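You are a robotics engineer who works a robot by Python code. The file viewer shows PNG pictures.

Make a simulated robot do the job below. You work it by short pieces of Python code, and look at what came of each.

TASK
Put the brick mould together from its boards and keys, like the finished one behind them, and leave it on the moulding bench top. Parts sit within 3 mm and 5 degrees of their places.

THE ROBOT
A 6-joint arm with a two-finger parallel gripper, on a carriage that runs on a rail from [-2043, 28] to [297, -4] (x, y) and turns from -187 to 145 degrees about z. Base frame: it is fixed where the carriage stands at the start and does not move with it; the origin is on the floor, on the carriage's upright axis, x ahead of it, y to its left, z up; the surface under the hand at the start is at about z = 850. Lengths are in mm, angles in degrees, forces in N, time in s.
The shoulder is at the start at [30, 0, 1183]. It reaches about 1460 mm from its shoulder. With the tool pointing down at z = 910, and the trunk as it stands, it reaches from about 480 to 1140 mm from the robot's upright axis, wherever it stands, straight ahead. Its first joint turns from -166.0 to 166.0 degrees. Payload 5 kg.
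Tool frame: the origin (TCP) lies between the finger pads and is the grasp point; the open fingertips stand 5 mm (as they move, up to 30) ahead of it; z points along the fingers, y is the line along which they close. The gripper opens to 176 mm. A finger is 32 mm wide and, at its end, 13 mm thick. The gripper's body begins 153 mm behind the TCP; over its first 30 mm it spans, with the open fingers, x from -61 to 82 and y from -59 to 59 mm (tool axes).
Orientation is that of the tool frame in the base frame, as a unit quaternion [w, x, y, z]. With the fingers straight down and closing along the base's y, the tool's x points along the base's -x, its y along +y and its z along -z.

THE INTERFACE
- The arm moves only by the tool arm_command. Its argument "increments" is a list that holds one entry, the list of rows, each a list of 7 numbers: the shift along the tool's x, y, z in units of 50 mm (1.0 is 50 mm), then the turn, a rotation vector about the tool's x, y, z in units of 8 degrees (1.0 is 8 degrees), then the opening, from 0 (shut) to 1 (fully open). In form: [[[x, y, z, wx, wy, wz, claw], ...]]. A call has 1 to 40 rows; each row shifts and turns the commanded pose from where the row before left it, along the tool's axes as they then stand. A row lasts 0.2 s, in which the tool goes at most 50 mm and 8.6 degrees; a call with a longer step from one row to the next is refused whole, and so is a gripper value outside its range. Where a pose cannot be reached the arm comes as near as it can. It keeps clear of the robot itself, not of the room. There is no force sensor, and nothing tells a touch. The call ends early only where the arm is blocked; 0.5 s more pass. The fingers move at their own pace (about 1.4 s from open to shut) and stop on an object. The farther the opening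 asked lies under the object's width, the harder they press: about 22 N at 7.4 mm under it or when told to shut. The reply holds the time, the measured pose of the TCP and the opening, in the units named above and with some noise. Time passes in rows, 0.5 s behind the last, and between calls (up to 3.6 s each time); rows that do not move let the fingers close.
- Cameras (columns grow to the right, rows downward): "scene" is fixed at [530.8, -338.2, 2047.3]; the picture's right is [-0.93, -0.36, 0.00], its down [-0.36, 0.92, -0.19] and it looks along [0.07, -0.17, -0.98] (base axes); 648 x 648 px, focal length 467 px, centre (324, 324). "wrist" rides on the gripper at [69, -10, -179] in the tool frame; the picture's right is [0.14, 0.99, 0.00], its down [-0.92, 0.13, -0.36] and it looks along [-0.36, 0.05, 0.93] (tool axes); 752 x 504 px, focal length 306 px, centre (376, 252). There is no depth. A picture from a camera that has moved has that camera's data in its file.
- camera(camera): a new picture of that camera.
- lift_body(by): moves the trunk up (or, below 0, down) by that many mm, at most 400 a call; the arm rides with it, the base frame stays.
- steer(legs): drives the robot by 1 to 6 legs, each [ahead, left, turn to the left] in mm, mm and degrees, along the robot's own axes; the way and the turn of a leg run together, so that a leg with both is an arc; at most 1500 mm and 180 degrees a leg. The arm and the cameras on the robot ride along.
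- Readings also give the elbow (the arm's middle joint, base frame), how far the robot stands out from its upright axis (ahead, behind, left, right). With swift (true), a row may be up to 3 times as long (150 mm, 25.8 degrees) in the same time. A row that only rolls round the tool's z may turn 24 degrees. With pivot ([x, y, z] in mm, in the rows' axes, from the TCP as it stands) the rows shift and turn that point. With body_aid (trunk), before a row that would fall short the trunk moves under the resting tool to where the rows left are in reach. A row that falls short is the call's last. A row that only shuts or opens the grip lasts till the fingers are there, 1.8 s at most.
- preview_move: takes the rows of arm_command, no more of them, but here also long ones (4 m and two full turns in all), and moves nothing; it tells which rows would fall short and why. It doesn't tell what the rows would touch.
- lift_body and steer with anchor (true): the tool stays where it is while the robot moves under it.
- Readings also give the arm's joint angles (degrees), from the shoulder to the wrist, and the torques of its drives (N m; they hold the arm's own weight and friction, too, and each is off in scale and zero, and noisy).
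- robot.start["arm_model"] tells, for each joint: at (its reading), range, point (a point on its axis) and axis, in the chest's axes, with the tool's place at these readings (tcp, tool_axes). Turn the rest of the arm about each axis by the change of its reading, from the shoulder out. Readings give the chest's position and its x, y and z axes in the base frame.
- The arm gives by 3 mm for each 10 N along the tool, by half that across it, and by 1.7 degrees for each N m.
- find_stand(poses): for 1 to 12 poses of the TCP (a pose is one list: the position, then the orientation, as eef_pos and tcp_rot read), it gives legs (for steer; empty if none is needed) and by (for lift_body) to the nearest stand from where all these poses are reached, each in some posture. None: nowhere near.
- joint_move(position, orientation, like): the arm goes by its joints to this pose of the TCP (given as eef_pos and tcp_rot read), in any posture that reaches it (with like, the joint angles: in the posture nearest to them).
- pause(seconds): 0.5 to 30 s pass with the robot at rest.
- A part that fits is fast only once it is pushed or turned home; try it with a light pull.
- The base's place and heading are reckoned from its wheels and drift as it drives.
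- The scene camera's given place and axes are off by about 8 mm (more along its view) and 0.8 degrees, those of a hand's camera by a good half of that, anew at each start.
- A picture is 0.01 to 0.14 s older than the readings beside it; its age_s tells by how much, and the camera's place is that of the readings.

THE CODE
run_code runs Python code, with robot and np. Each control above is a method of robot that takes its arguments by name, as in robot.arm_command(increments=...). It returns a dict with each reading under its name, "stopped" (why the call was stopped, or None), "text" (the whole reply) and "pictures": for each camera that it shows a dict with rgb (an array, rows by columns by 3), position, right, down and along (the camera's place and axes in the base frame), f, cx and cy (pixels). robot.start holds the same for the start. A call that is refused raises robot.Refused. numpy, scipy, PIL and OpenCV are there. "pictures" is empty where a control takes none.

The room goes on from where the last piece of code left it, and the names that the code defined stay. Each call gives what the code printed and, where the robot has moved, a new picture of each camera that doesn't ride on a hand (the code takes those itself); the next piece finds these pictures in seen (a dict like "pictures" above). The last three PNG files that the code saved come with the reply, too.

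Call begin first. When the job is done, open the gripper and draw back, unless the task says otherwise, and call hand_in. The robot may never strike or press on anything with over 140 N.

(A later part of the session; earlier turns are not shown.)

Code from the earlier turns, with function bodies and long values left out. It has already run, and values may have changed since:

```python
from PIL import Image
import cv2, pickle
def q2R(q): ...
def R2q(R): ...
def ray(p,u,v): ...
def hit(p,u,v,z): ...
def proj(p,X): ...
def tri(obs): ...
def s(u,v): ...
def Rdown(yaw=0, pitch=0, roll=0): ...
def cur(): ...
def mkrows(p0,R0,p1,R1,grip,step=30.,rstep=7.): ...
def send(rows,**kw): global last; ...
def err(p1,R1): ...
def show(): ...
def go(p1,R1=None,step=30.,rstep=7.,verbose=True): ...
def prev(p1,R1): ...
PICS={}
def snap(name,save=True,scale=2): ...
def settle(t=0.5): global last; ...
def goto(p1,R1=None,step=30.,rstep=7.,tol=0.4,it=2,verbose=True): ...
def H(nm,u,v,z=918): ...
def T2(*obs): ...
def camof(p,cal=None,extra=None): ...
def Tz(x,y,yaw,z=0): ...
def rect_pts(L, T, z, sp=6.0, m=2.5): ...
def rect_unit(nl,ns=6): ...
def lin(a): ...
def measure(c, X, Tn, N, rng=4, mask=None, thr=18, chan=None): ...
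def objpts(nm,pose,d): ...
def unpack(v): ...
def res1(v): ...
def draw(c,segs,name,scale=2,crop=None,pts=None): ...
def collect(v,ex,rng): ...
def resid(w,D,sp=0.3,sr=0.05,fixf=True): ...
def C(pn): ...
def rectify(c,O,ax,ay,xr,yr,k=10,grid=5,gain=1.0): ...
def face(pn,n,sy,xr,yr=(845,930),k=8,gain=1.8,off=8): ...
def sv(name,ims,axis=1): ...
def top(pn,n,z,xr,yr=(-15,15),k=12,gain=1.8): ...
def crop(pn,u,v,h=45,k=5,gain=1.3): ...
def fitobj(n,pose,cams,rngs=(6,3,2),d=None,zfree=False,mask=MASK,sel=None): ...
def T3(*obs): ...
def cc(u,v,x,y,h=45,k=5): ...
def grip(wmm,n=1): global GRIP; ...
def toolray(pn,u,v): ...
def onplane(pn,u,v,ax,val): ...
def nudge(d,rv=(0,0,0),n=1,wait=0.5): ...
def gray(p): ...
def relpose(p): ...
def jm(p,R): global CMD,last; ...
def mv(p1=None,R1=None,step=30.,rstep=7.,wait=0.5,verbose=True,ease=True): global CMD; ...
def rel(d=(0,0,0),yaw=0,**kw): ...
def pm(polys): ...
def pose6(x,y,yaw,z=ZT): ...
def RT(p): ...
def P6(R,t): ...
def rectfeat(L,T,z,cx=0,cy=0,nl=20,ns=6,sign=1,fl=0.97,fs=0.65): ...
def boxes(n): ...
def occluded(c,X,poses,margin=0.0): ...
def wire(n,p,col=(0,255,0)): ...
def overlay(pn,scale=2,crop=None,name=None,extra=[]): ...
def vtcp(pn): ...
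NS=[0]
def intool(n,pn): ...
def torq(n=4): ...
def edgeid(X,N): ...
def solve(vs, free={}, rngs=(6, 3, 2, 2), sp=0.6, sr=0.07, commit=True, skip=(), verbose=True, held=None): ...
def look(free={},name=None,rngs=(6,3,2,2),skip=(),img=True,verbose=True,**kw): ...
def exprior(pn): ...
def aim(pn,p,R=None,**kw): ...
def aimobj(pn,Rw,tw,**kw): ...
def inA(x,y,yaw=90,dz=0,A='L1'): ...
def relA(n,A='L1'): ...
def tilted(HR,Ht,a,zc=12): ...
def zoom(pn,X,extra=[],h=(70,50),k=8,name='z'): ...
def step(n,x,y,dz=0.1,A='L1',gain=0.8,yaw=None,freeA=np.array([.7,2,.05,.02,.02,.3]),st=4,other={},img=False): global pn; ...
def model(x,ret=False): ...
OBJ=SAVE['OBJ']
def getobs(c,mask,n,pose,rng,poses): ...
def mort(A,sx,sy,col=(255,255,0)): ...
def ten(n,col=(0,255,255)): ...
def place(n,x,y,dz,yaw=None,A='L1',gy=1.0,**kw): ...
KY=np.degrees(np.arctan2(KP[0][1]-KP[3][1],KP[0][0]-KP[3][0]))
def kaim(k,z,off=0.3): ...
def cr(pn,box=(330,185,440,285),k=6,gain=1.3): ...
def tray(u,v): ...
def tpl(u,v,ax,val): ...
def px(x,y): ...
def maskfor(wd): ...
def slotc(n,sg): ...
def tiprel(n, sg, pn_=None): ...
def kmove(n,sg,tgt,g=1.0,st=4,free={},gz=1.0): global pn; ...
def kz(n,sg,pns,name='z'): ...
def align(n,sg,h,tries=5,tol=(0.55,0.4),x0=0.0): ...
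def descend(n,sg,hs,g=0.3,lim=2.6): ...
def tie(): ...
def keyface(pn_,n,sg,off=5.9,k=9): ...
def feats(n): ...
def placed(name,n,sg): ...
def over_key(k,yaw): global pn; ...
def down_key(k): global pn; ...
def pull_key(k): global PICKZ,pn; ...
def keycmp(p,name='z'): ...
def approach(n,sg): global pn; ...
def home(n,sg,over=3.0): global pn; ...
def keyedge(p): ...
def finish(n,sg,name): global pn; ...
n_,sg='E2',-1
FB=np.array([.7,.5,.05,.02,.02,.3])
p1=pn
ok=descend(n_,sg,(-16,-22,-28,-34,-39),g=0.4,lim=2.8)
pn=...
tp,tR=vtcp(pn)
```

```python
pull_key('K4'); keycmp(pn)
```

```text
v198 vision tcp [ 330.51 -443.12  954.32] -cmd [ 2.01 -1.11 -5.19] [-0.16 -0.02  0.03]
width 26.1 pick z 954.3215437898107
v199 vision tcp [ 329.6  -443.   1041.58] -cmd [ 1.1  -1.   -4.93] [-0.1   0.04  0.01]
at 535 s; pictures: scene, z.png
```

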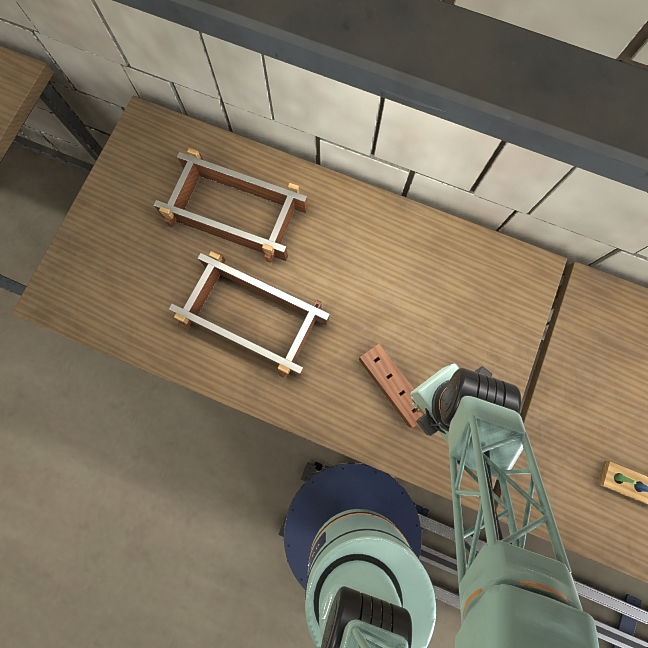

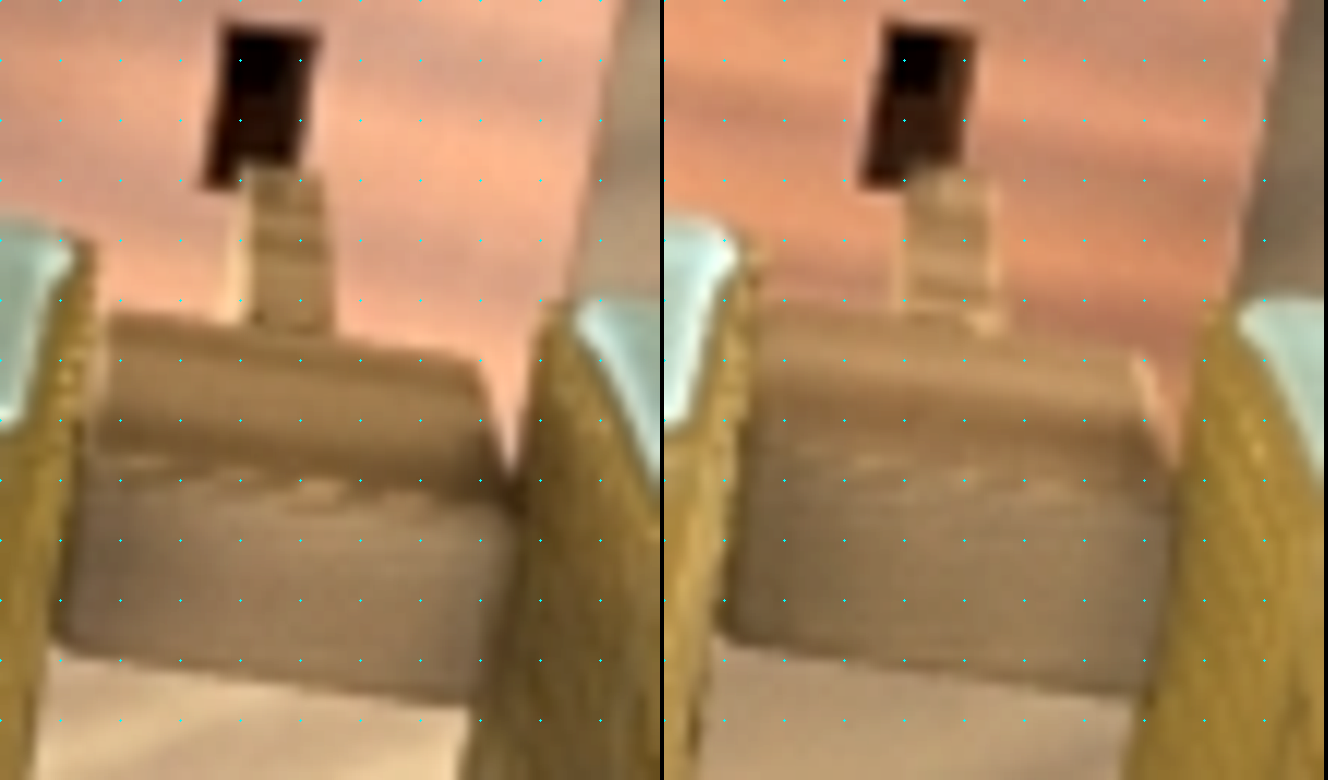

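```python
TIP=np.array([0.1,1.0,93.2]); n_,sg='E1',-1
rel((0,0,4),verbose=False)
approach(n_,sg)
solve([f'v{i}' for i in range(200,NS[0]+1)],{n:FB for n in('L1','L2','E1','E2')})
for n in('E1','E2','L2'): print(n,relA(n))
tie(); print(tiprel(n_,sg)[0]); kz(n_,sg,['v200',pn])
```

```text
mv [ 643.19 -594.6  1047.  ] read-cmd [ 2.71  0.1  -1.6 ] [-0.09 -0.24 -0.03] w 26.1
pts/med px {'L1': (88, 0.09), 'L2': (91, 0.14), 'E1': (46, 0.17), 'E2': (57, 0.08), 'M1': (75, 0.1), 'M3': (18, 0.06)}
v200 vision tcp [ 645.76 -594.81 1046.17] -cmd [ 2.57 -0.22 -0.83] [-0.13 -0.09 -0.04]
[ 2.32 -1.73 47.43]
v201 vision tcp [ 643.93 -596.44 1025.79] -cmd [ 2.16 -1.41 -1.79] [-0.14 -0.12 -0.05]
    tip rel [ 4.09 -0.08 27.05]
v202 vision tcp [ 645.44 -595.38 1010.25] -cmd [ 3.64 -1.48 -2.28] [-0.16 -0.14 -0.06]
    tip rel [ 2.95 -1.56 11.5 ]
v203 vision tcp [ 643.51 -592.53 1006.86] -cmd [ 2.63 -0.77 -1.67] [-0.15 -0.13 -0.05]
    tip rel [0.25 0.61 8.11]
v204 vision tcp [ 643.47 -592.56 1005.74] -cmd [ 2.16 -0.94 -1.5 ] [-0.16 -0.15 -0.05]
    tip rel [0.28 0.62 6.99]
v205 vision tcp [ 643.85 -593.47 1004.75] -cmd [ 2.1  -2.02 -2.1 ] [-0.15 -0.14 -0.06]
    tip rel [1.16 0.18 6.  ]
v206 vision tcp [ 644.44 -592.38 1005.73] -cmd [ 2.49 -1.72 -1.51] [-0.17 -0.13 -0.04]
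    tip rel [ 0.05 -0.31  6.99]
aligned True
pts/med px {'L1': (610, 0.1), 'L2': (674, 0.18), 'E1': (310, 0.18), 'E2': (405, 0.1), 'M1': (441, 0.09), 'M3': (96, 0.07)}
   L1 [ 785.03 -588.75  923.53   -0.      0.     -4.41] d [ 0.51 -0.09 -0.01 -0.    0.    0.03] sd [0.13 0.07 0.05 0.02 0.02 0.02]
   L2 [ 796.03 -443.3   923.63   -0.     -0.02   -4.37] d [ 0.29 -0.1   0.1  -0.   -0.02  0.09] sd [0.1  0.11 0.05 0.02 0.02 0.03]
   E1 [ 650.43 -503.75  923.57    0.     -0.01   85.66] d [ 0.43  1.31  0.02 -0.   -0.01  0.01] sd [0.09 0.16 0.05 0.02 0.02 0.02]
   E2 [ 931.09 -526.72  923.41   -0.      0.06   85.23] d [ 0.55  0.11 -0.11 -0.    0.06 -0.14] sd [0.1  0.09 0.05 0.02 0.02 0.03]
E1 [-140.74   74.4     0.04   -0.     -0.01   90.08]
E2 [140.86  73.09  -0.12  -0.     0.06  89.64]
L2 [ -0.22 145.87   0.11  -0.    -0.02   0.04]
[-0.12 -0.2   6.62]
at 550 s; pictures: scene, z.png
```

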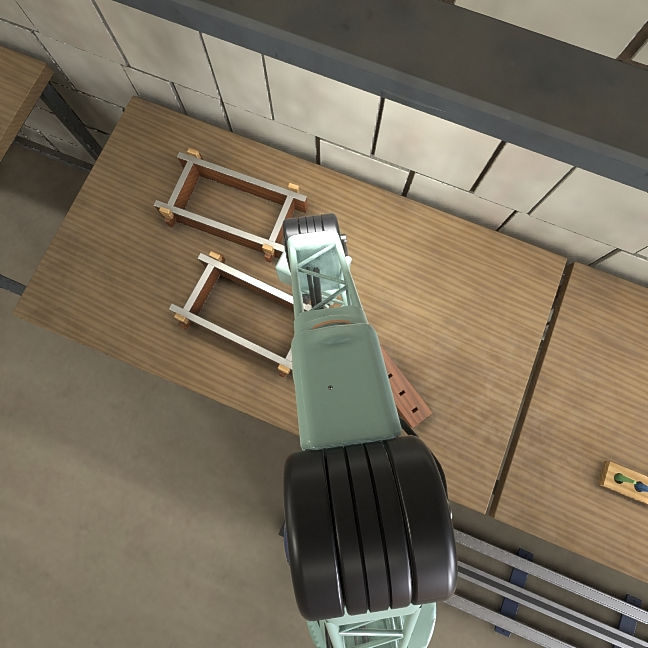

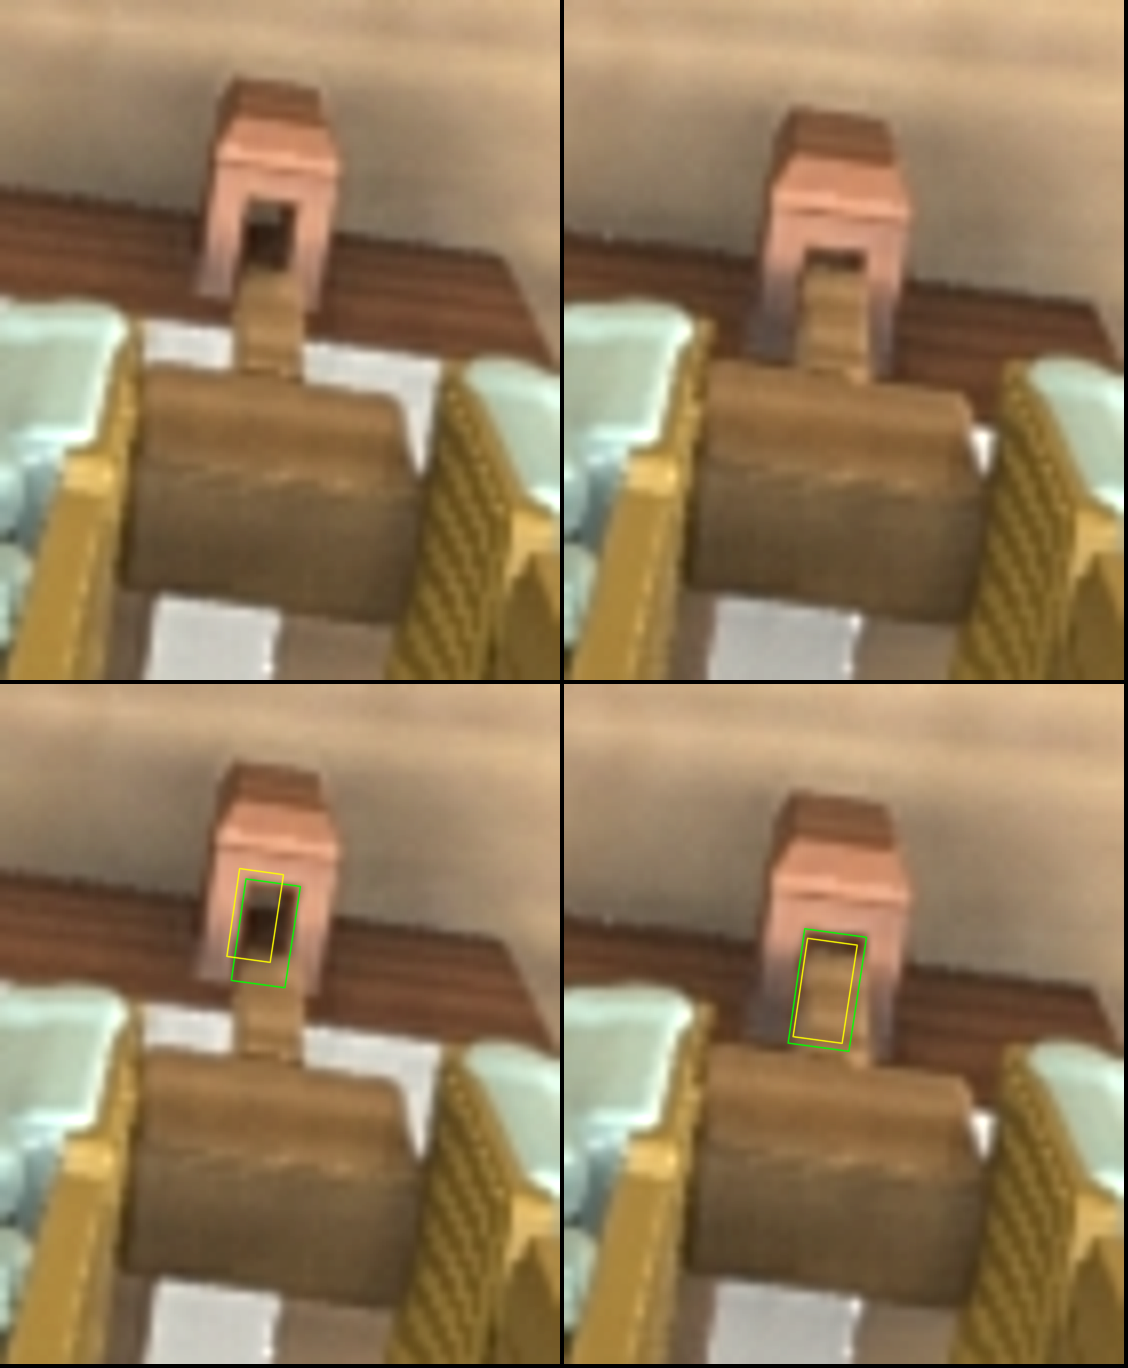

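```python
KREF=[pn]; p1=pn
ok=descend(n_,sg,(3,0,-3,-6,-10),g=0.3,lim=2.8); kz(n_,sg,[p1,pn]); print(ok)
```

```text
v207 vision tcp [ 644.6  -592.52 1001.68] -cmd [ 2.72 -1.83 -1.94] [-0.07 -0.25 -0.05]
    tip rel [-0.12 -0.31  2.92]
    held back -0.08 key edge -0.1 T [0.23, -54.08, 0.49, -19.11, 0.15, 0.41, 0.07]
v208 vision tcp [ 644.57 -592.45  998.38] -cmd [ 2.78 -1.74 -2.24] [-0.08 -0.25 -0.04]
    tip rel [-0.18 -0.28 -0.38]
    held back -0.38 key edge -0.1 T [0.22, -53.07, -1.15, -19.14, 0.02, 0.35, -0.08]
v209 vision tcp [ 643.56 -592.36  994.76] -cmd [ 1.87 -1.59 -2.86] [-0.05 -0.3  -0.03]
    tip rel [-0.24  0.65 -4.  ]
    held back -1.0 key edge -0.1 T [1.34, -53.86, -0.49, -18.19, -0.39, 0.47, -0.09]
v210 vision tcp [ 644.71 -592.28  992.67] -cmd [ 2.82 -1.43 -1.95] [-0.16 -0.15 -0.02]
    tip rel [-0.21 -0.26 -6.09]
    held back -0.09 key edge -0.1 T [-0.68, -54.02, 0.61, -18.7, -0.06, 0.71, 0.11]
v211 vision tcp [ 644.48 -592.12  987.97] -cmd [ 2.68 -1.21 -2.64] [-0.18 -0.24 -0.03]
    tip rel [ -0.33  -0.17 -10.78]
    held back -0.78 key edge -0.1 T [0.76, -53.33, -1.3, -17.18, -0.12, 0.82, 0.26]
True
at 557 s; pictures: scene, z.png
```

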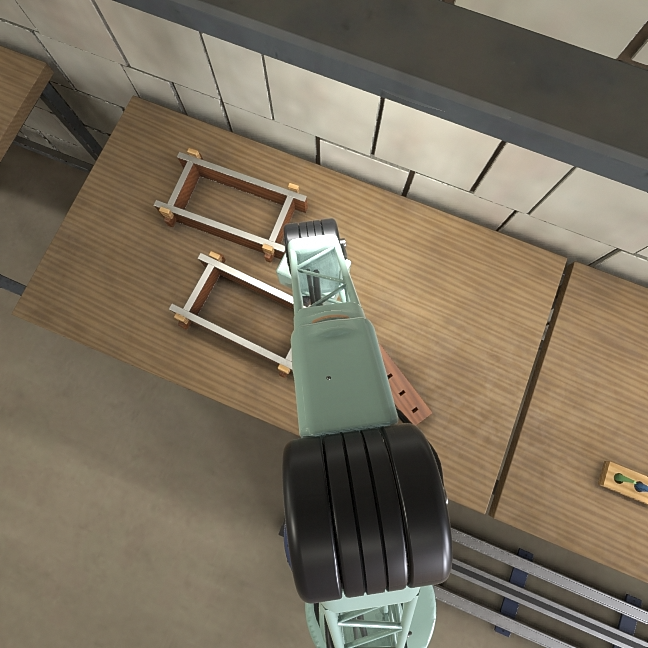

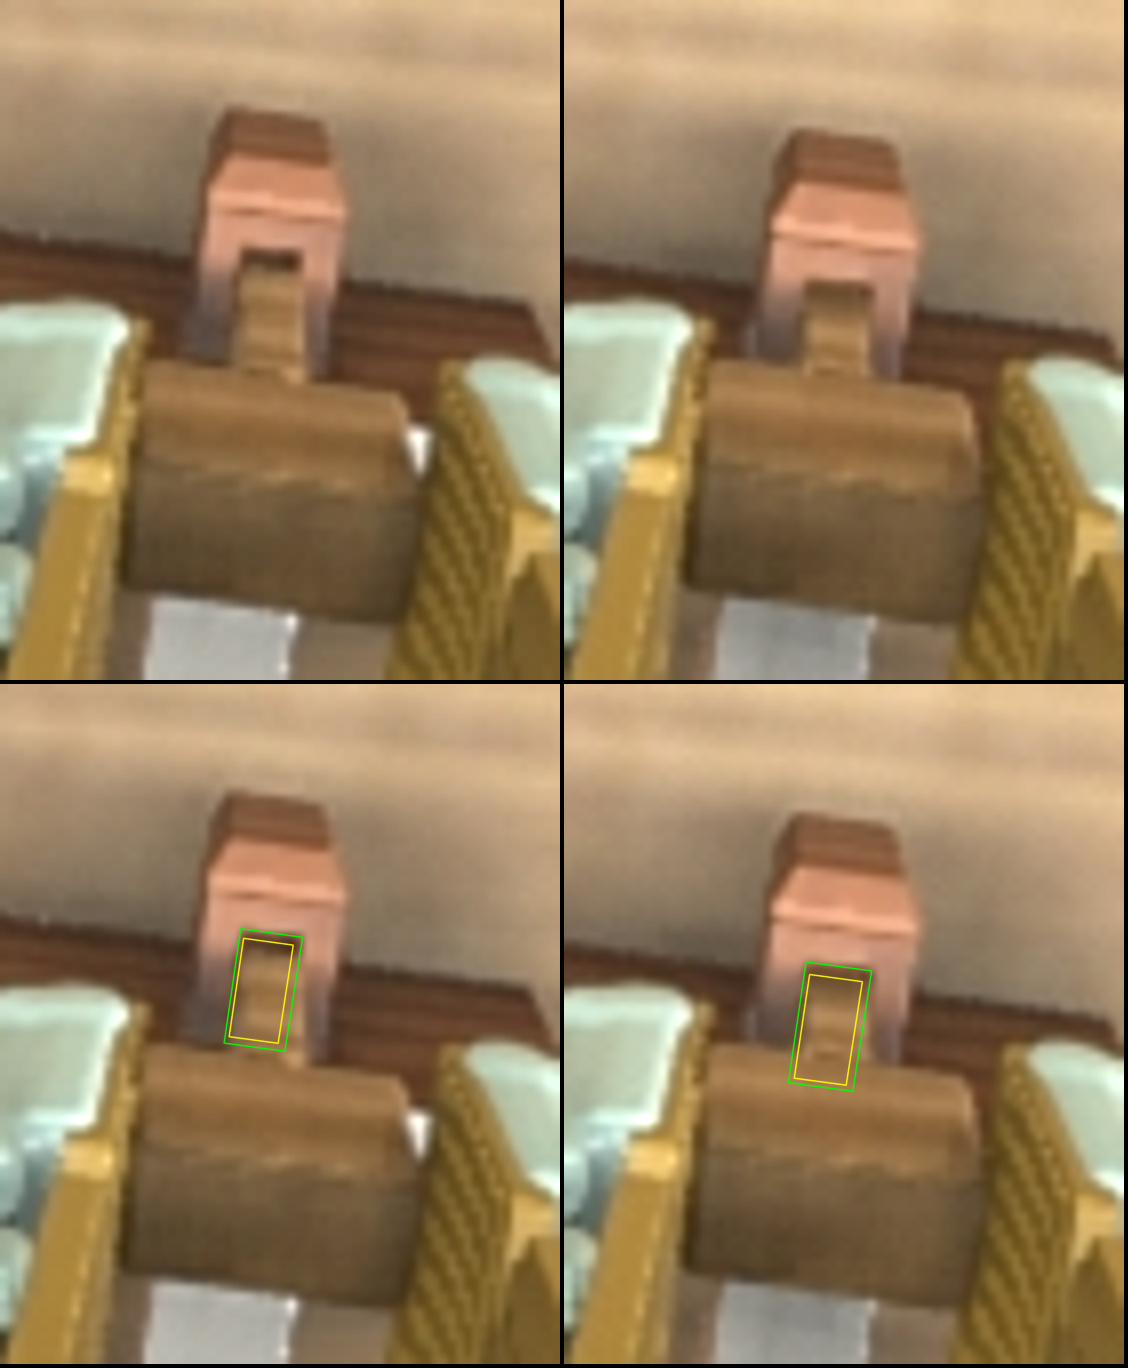

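```python
ok=descend(n_,sg,(-16,-22,-28,-34,-39),g=0.4,lim=2.8)
if ok:
    pz=finish(n_,sg,'KP4'); grip(176)
    F4={n:FB for n in('L1','L2','E1','E2')}
    mv([790,-570,1040],Rdown(85.5),step=25); f1=look(F4,img=False,verbose=False); tie()
    mv([760,-515,1060],Rdown(-4.5),step=25); f2=look(F4,img=False,verbose=False); tie()
    mv([790,-440,1030],Rdown(-94.5),step=25); f3=look(F4,img=False,verbose=False); tie()
    mv([790,-440,1010],Rdown(-94.5,-28),step=25,rstep=5); f4=look(F4,img=False,verbose=False); tie()
    solve([f1,f2,f3,f4],F4)
    for n in('E1','E2','L2'): print(n,relA(n))
    print('finished mould',[relA(n,'M2') for n in('M3','M4','M1')])
    for f_ in (f1,f2,f4): Image.fromarray(PICS[f_]['rgb']).resize((1504,1008),Image.LANCZOS).save(f_+'.png')
```

```text
v212 vision tcp [ 644.9  -592.09  983.47] -cmd [ 3.17 -1.05 -1.93] [-0.19 -0.12 -0.05]
    tip rel [ -0.36  -0.38 -15.29]
    held back 0.71 key edge 0.0 T [-0.43, -54.84, -1.14, -18.05, 0.27, 0.09, 0.18]
v213 vision tcp [ 644.81 -591.84  977.33] -cmd [ 3.24 -0.67 -2.07] [-0.21 -0.23 -0.01]
    tip rel [ -0.59  -0.46 -21.42]
    held back 0.58 key edge 0.0 T [1.42, -53.35, -0.32, -17.93, 0.17, 0.71, -0.19]
v214 vision tcp [ 644.75 -591.87  971.08] -cmd [ 3.39 -0.48 -2.32] [-0.12 -0.24 -0.04]
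    tip rel [ -0.69  -0.41 -27.68]
    held back 0.32 key edge 0.1 T [0.36, -53.12, 0.03, -17.89, -0.12, 0.41, -0.04]
v215 vision tcp [ 644.15 -592.82  964.35] -cmd [ 2.97 -1.17 -3.05] [-0.11 -0.29 -0.04]
    tip rel [  0.28   0.04 -34.41]
    held back -0.41 key edge -0.1 T [1.12, -54.2, -0.22, -18.13, 0.05, 0.69, -0.13]
v216 vision tcp [ 644.16 -592.68  960.58] -cmd [ 2.95 -1.14 -1.82] [-0.13 -0.31 -0.04]
    tip rel [  0.18   0.01 -38.18]
    held back 0.82 key edge 0.0 T [1.11, -55.01, 0.46, -17.74, -0.14, 0.39, -0.08]
v217 vision tcp [ 643.49 -592.99  959.15] -cmd [ 2.29 -1.44 -1.75] [-0.05 -0.37 -0.01]
     [  0.38   0.56 -39.61] held back 0.07 edge 0.0 [1.19, -54.96, -0.39, -18.13, -0.29, 0.42, -0.11]
v218 vision tcp [ 644.27 -592.6   957.03] -cmd [ 3.07 -1.06 -2.37] [-0.13 -0.27 -0.02]
     [  0.08  -0.04 -41.73] held back -0.55 edge 0.0 [0.36, -56.03, -0.6, -18.13, -0.14, 0.56, -0.04]
v219 vision tcp [ 644.23 -592.6   956.75] -cmd [ 3.02 -1.06 -1.15] [-0.12 -0.31 -0.02]
     [  0.08  -0.05 -42.01] held back 0.67 edge 0.0 [-0.16, -54.03, -0.51, -16.68, -0.4, 0.34, -0.13]
v220 vision tcp [ 644.2  -592.61  956.67] -cmd [ 3.   -1.07  0.27] [-0.11 -0.35 -0.02]
     [  0.06  -0.09 -42.09] held back 2.09 edge 0.0 [0.85, -50.57, -0.94, -15.21, -0.01, 0.24, 0.03]
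v221 vision tcp [ 643.3  -592.89  955.65] -cmd [ 2.1  -1.35 -2.25] [-0.13 -0.36 -0.02]
mv [ 790. -570. 1040.] read-cmd [ 4.3 -2.7 -2.7] [-0.08 -0.08  0.04] w 176.2
v222 vision tcp [ 794.92 -571.09 1037.11] -cmd [ 4.92 -1.09 -2.89] [-0.09 -0.1   0.17]
mv [ 760. -515. 1060.] read-cmd [ 5.5 -0.2 -1.4] [-0.12 -0.22  0.14] w 176.2
v223 vision tcp [ 763.58 -515.26 1059.02] -cmd [ 3.58 -0.26 -0.98] [-0.19 -0.17  0.1 ]
mv [ 790. -440. 1030.] read-cmd [ 3.1 -0.3 -0.6] [0.08 0.08 0.04] w 176.2
v224 vision tcp [ 793.23 -439.78 1029.94] -cmd [ 3.23  0.22 -0.06] [0.04 0.16 0.06]
mv [ 790. -440. 1010.] read-cmd [ 3.9 -2.5 -2.2] [-0.   -0.19  0.37] w 176.2
v225 vision tcp [ 793.18 -441.47 1008.07] -cmd [ 3.18 -1.47 -1.93] [-0.06 -0.18  0.35]
pts/med px {'L1': (484, 0.11), 'L2': (490, 0.13), 'E1': (159, 0.17), 'E2': (183, 0.08), 'M1': (387, 0.11), 'M3': (112, 0.09), 'M4': (133, 0.12), 'M2': (170, 0.13)}
   L1 [ 784.6  -588.36  923.54    0.     -0.01   -4.49] d [-0.05 -0.13  0.01  0.   -0.    0.05] sd [0.09 0.1  0.05 0.02 0.01 0.01]
   L2 [ 795.85 -442.68  923.55   -0.     -0.02   -4.5 ] d [-0.36 -0.35  0.02 -0.   -0.01  0.03] sd [0.1  0.12 0.05 0.02 0.02 0.02]
   E1 [ 650.07 -504.41  923.52    0.     -0.     85.56] d [-0.25 -0.25 -0.01  0.   -0.    0.09] sd [0.1  0.13 0.05 0.02 0.02 0.03]
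   E2 [ 930.66 -526.85  923.51   -0.      0.01   85.45] d [-0.2  -0.42 -0.02 -0.    0.01 -0.12] sd [0.11 0.13 0.05 0.02 0.02 0.03]
E1 [-140.69   73.17   -0.01    0.01   -0.     90.05]
E2 [140.79  72.76  -0.04   0.01   0.01  89.93]
L2 [ -0.19 146.12   0.01  -0.    -0.01  -0.01]
finished mould [array([-140.59,   73.09,    0.  ,    0.  ,    0.  ,   89.92]), array([140.73,  73.11,   0.  ,   0.  ,   0.  ,  90.02]), array([  0.16, 146.17,   0.  ,   0.  ,   0.  ,   0.01])]
at 589 s; pictures: scene, v222.png, v223.png, v225.png
```

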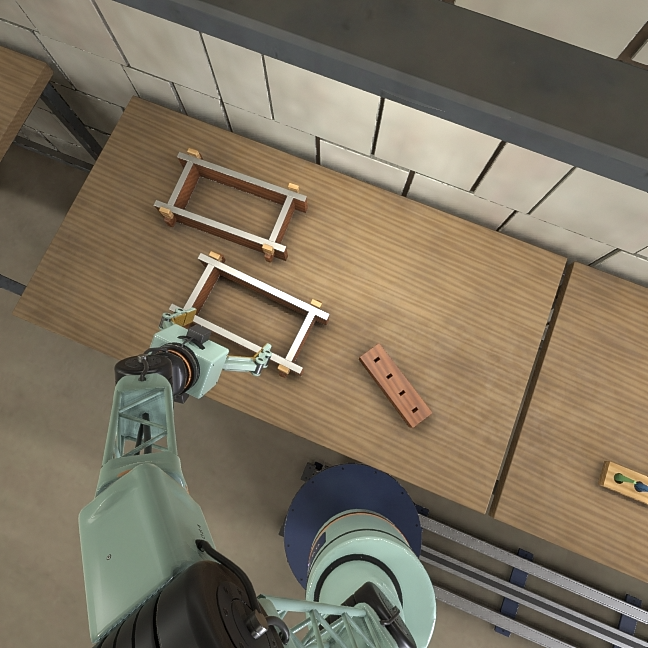

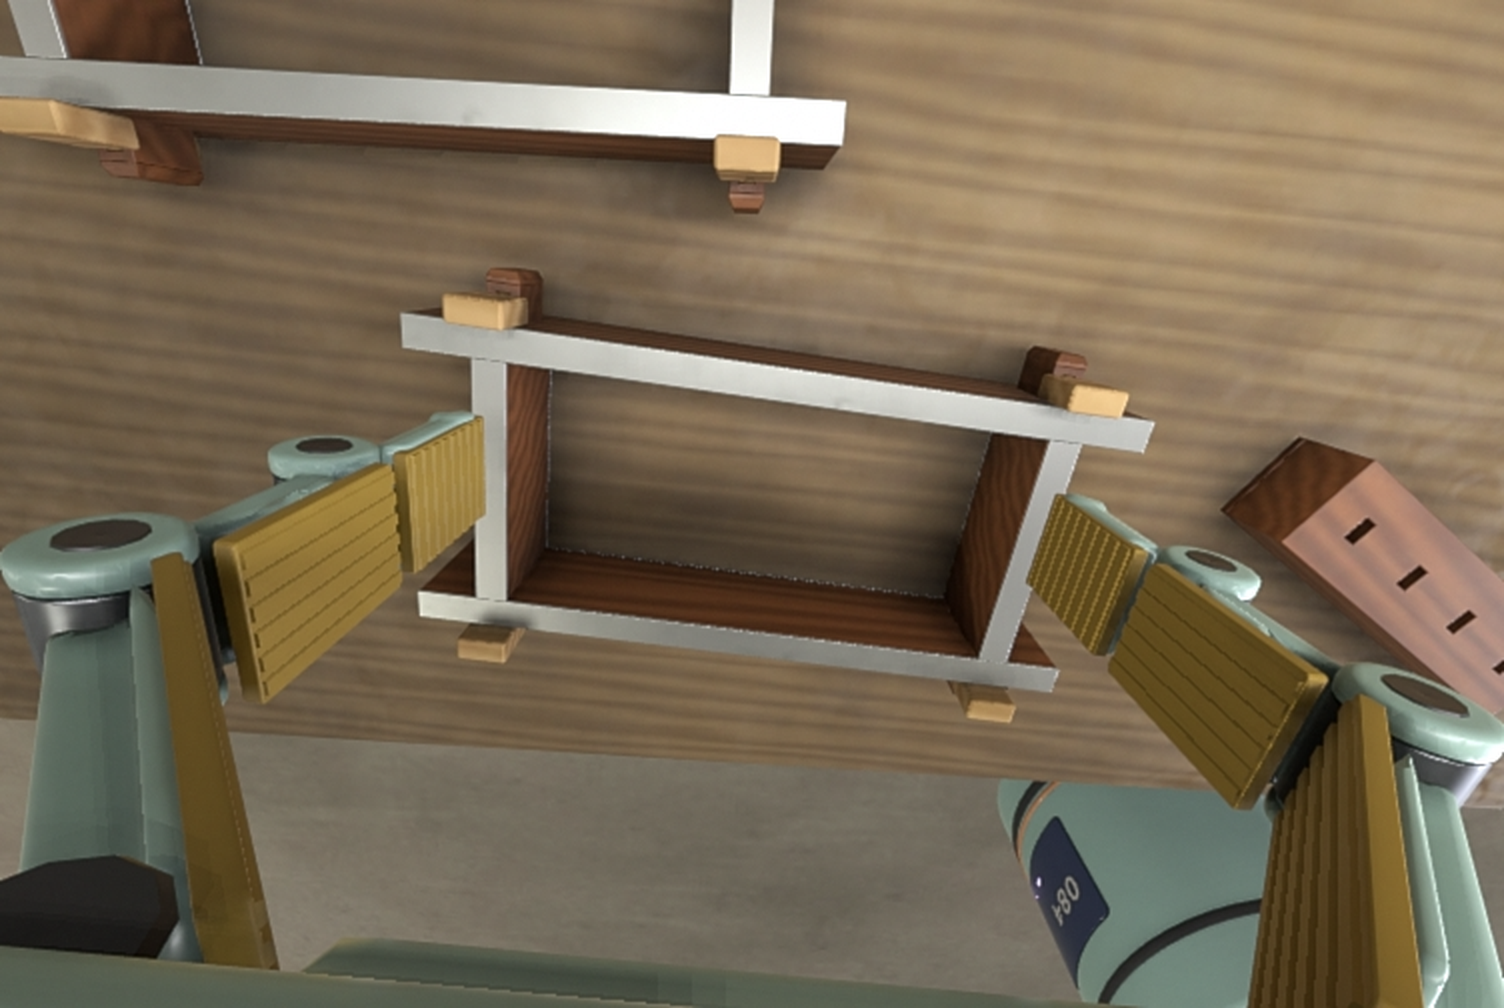

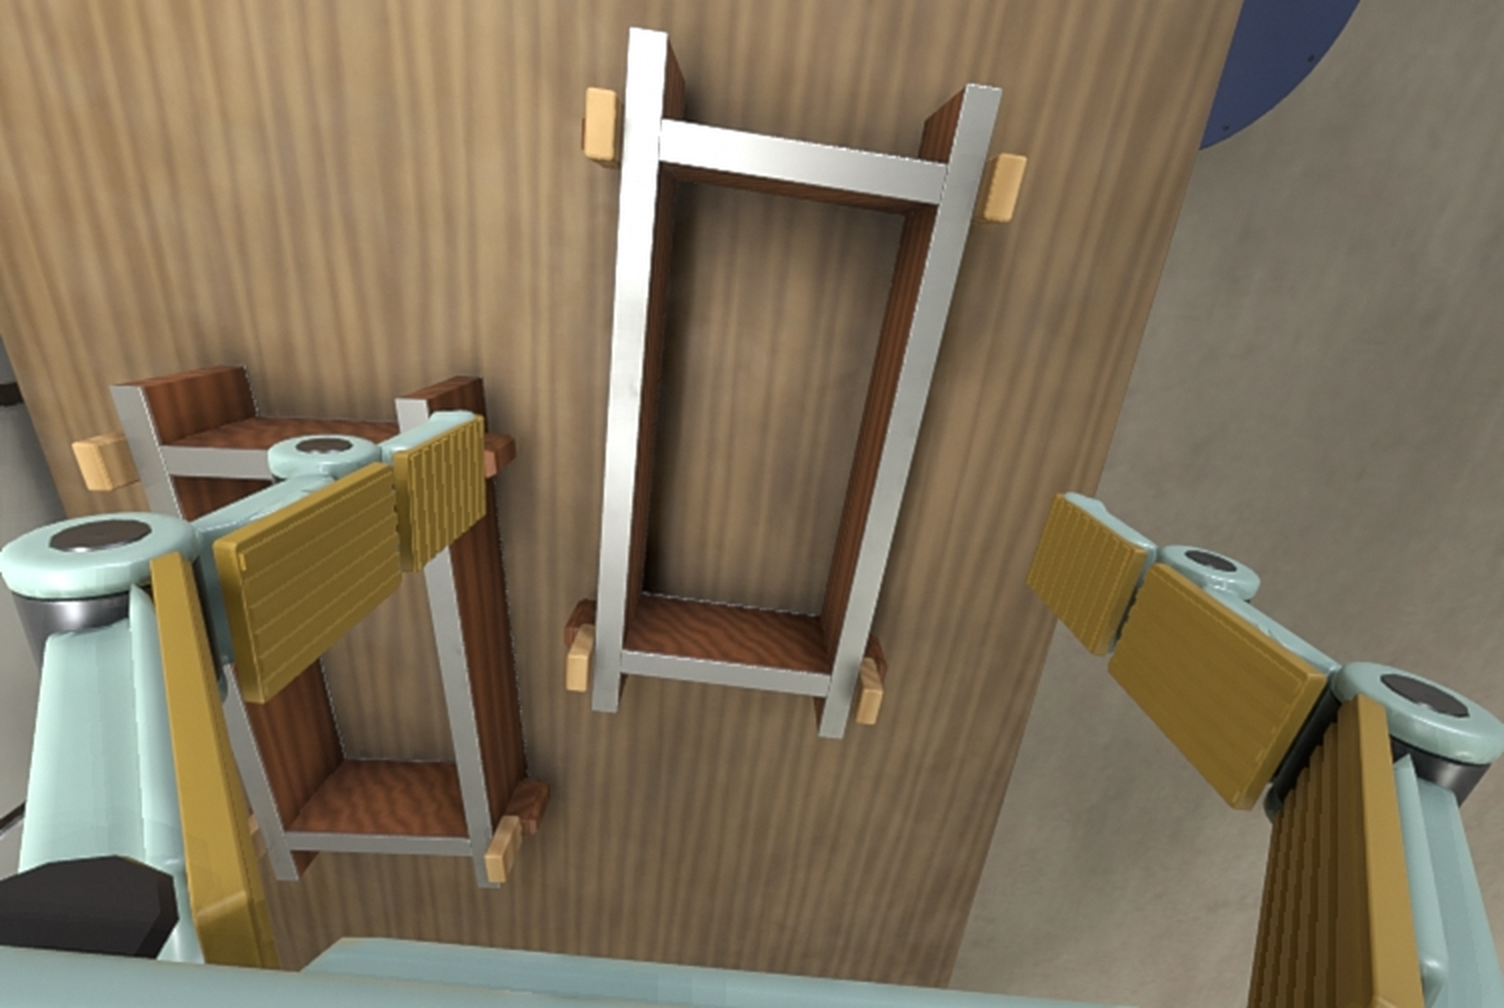

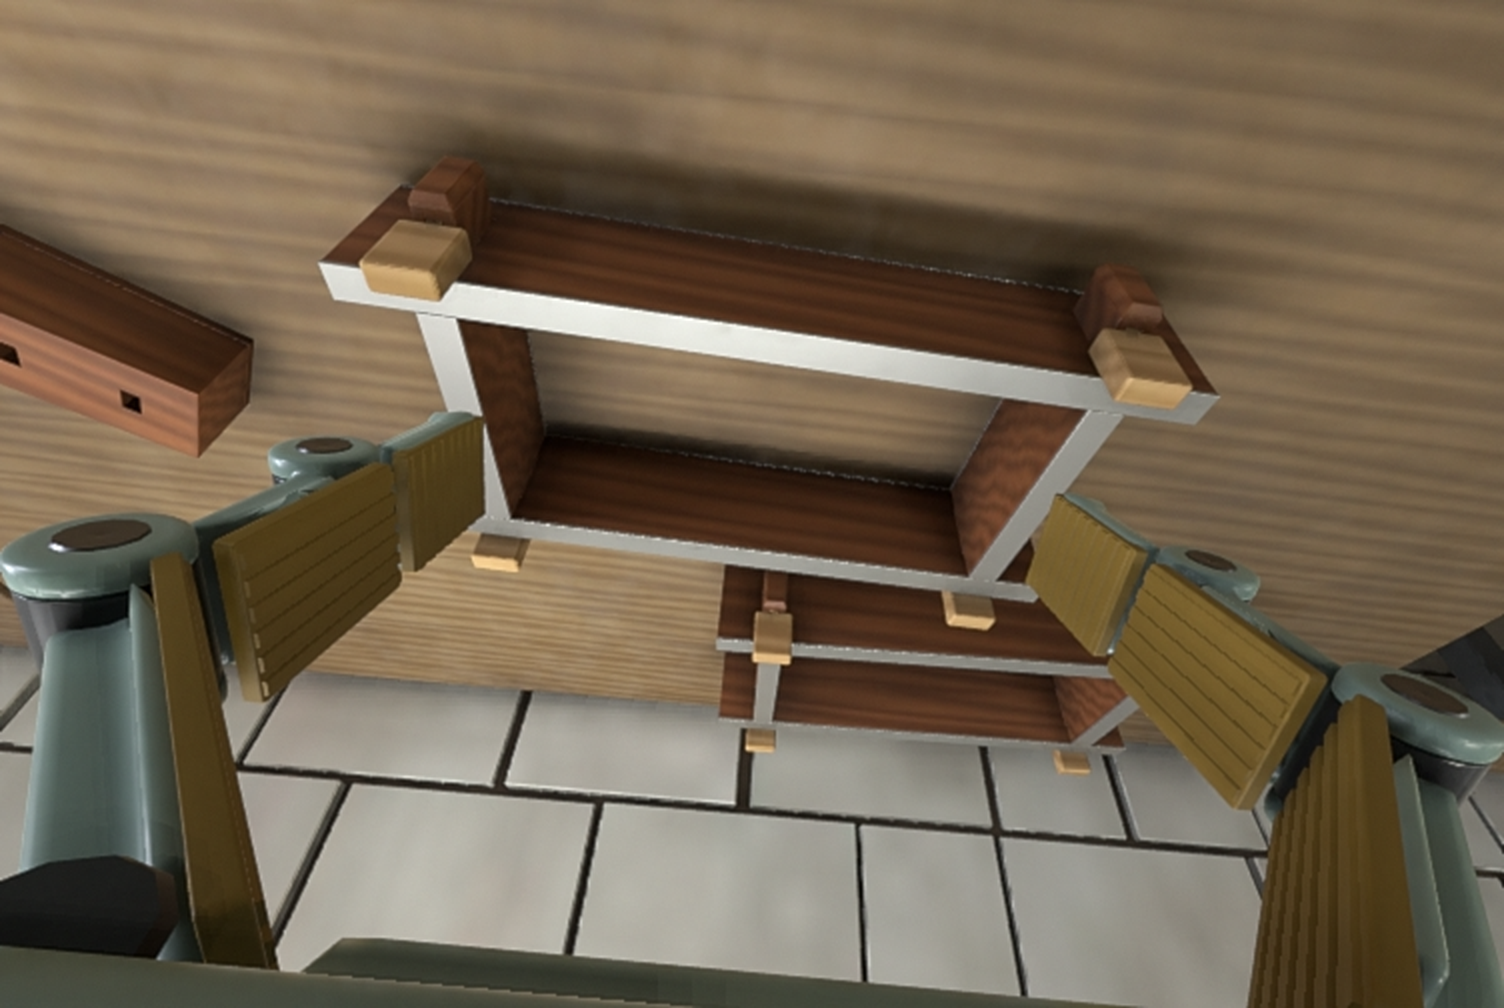

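```python
tie(); ims=[]
for nm,(n,sg) in dict(KP1=('E1',1),KP2=('E2',1),KP3=('E2',-1),KP4=('E1',-1)).items():
    placed(nm,n,sg); R,t=RT(OBJ[nm]); col=[]
    for f_ in (f1,f3,f4):
        im=rectify(C(f_),t,R[:,0],R[:,1],(-20,20),(-13,13),8,grid=0,gain=1.1)
        cv2.rectangle(im,(int((20-12.8)*8),int((13-5.9)*8)),(int((20+12.8)*8),int((13+5.9)*8)),(0,255,0),1); col.append(im)
    ims.append(sv(None,col,0))
sv('z',ims)
mv([790,-440,1060],Rdown(-94.5),step=25,rstep=5)
mv([400,-580,1130],Rdown(-90),step=30); settle(2.0); show()
```

```text
mv [ 790. -440. 1060.] read-cmd [ 4.3 -1.5 -1.6] [-0.07  0.25  0.04] w 176.2
mv [ 400. -580. 1130.] read-cmd [ 4.8 -2.  -3. ] [-0.08 -0.08  0.16] w 176.2
t 596.8 pos [ 404.8 -582.  1127. ] q [0.001, 0.706, 0.708, 0.0] w 176.2 J [80.6, 12.4, 0.0, 114.8, -0.1, 52.7, 9.1] T [-0.14, -39.32, -0.39, -20.04, -0.06, 0.26, -0.01]
at 597 s; pictures: scene, z.png
```

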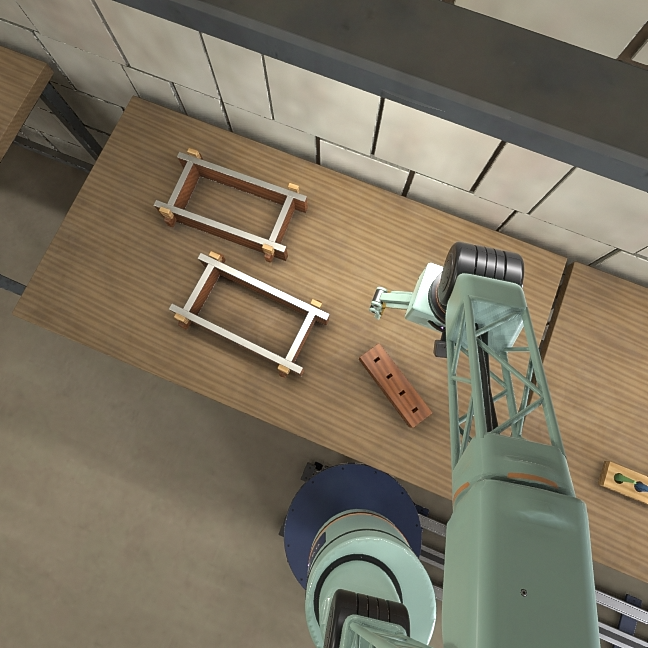

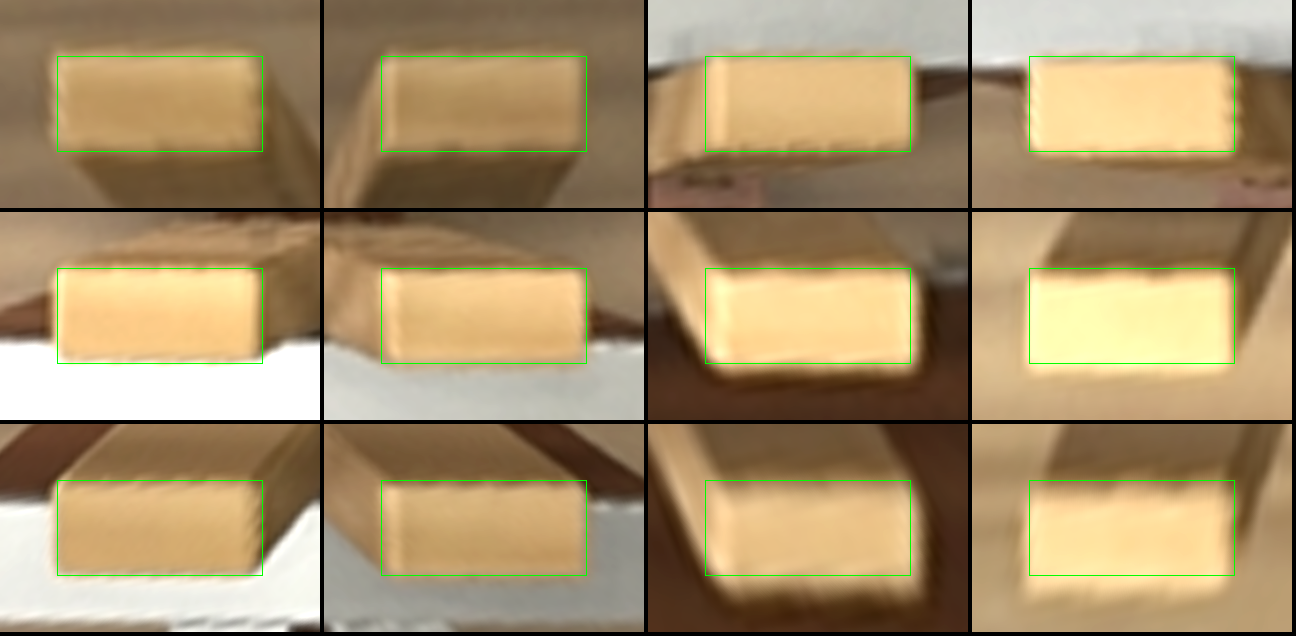

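Request:
hand_in()

```text
Handed in.
```

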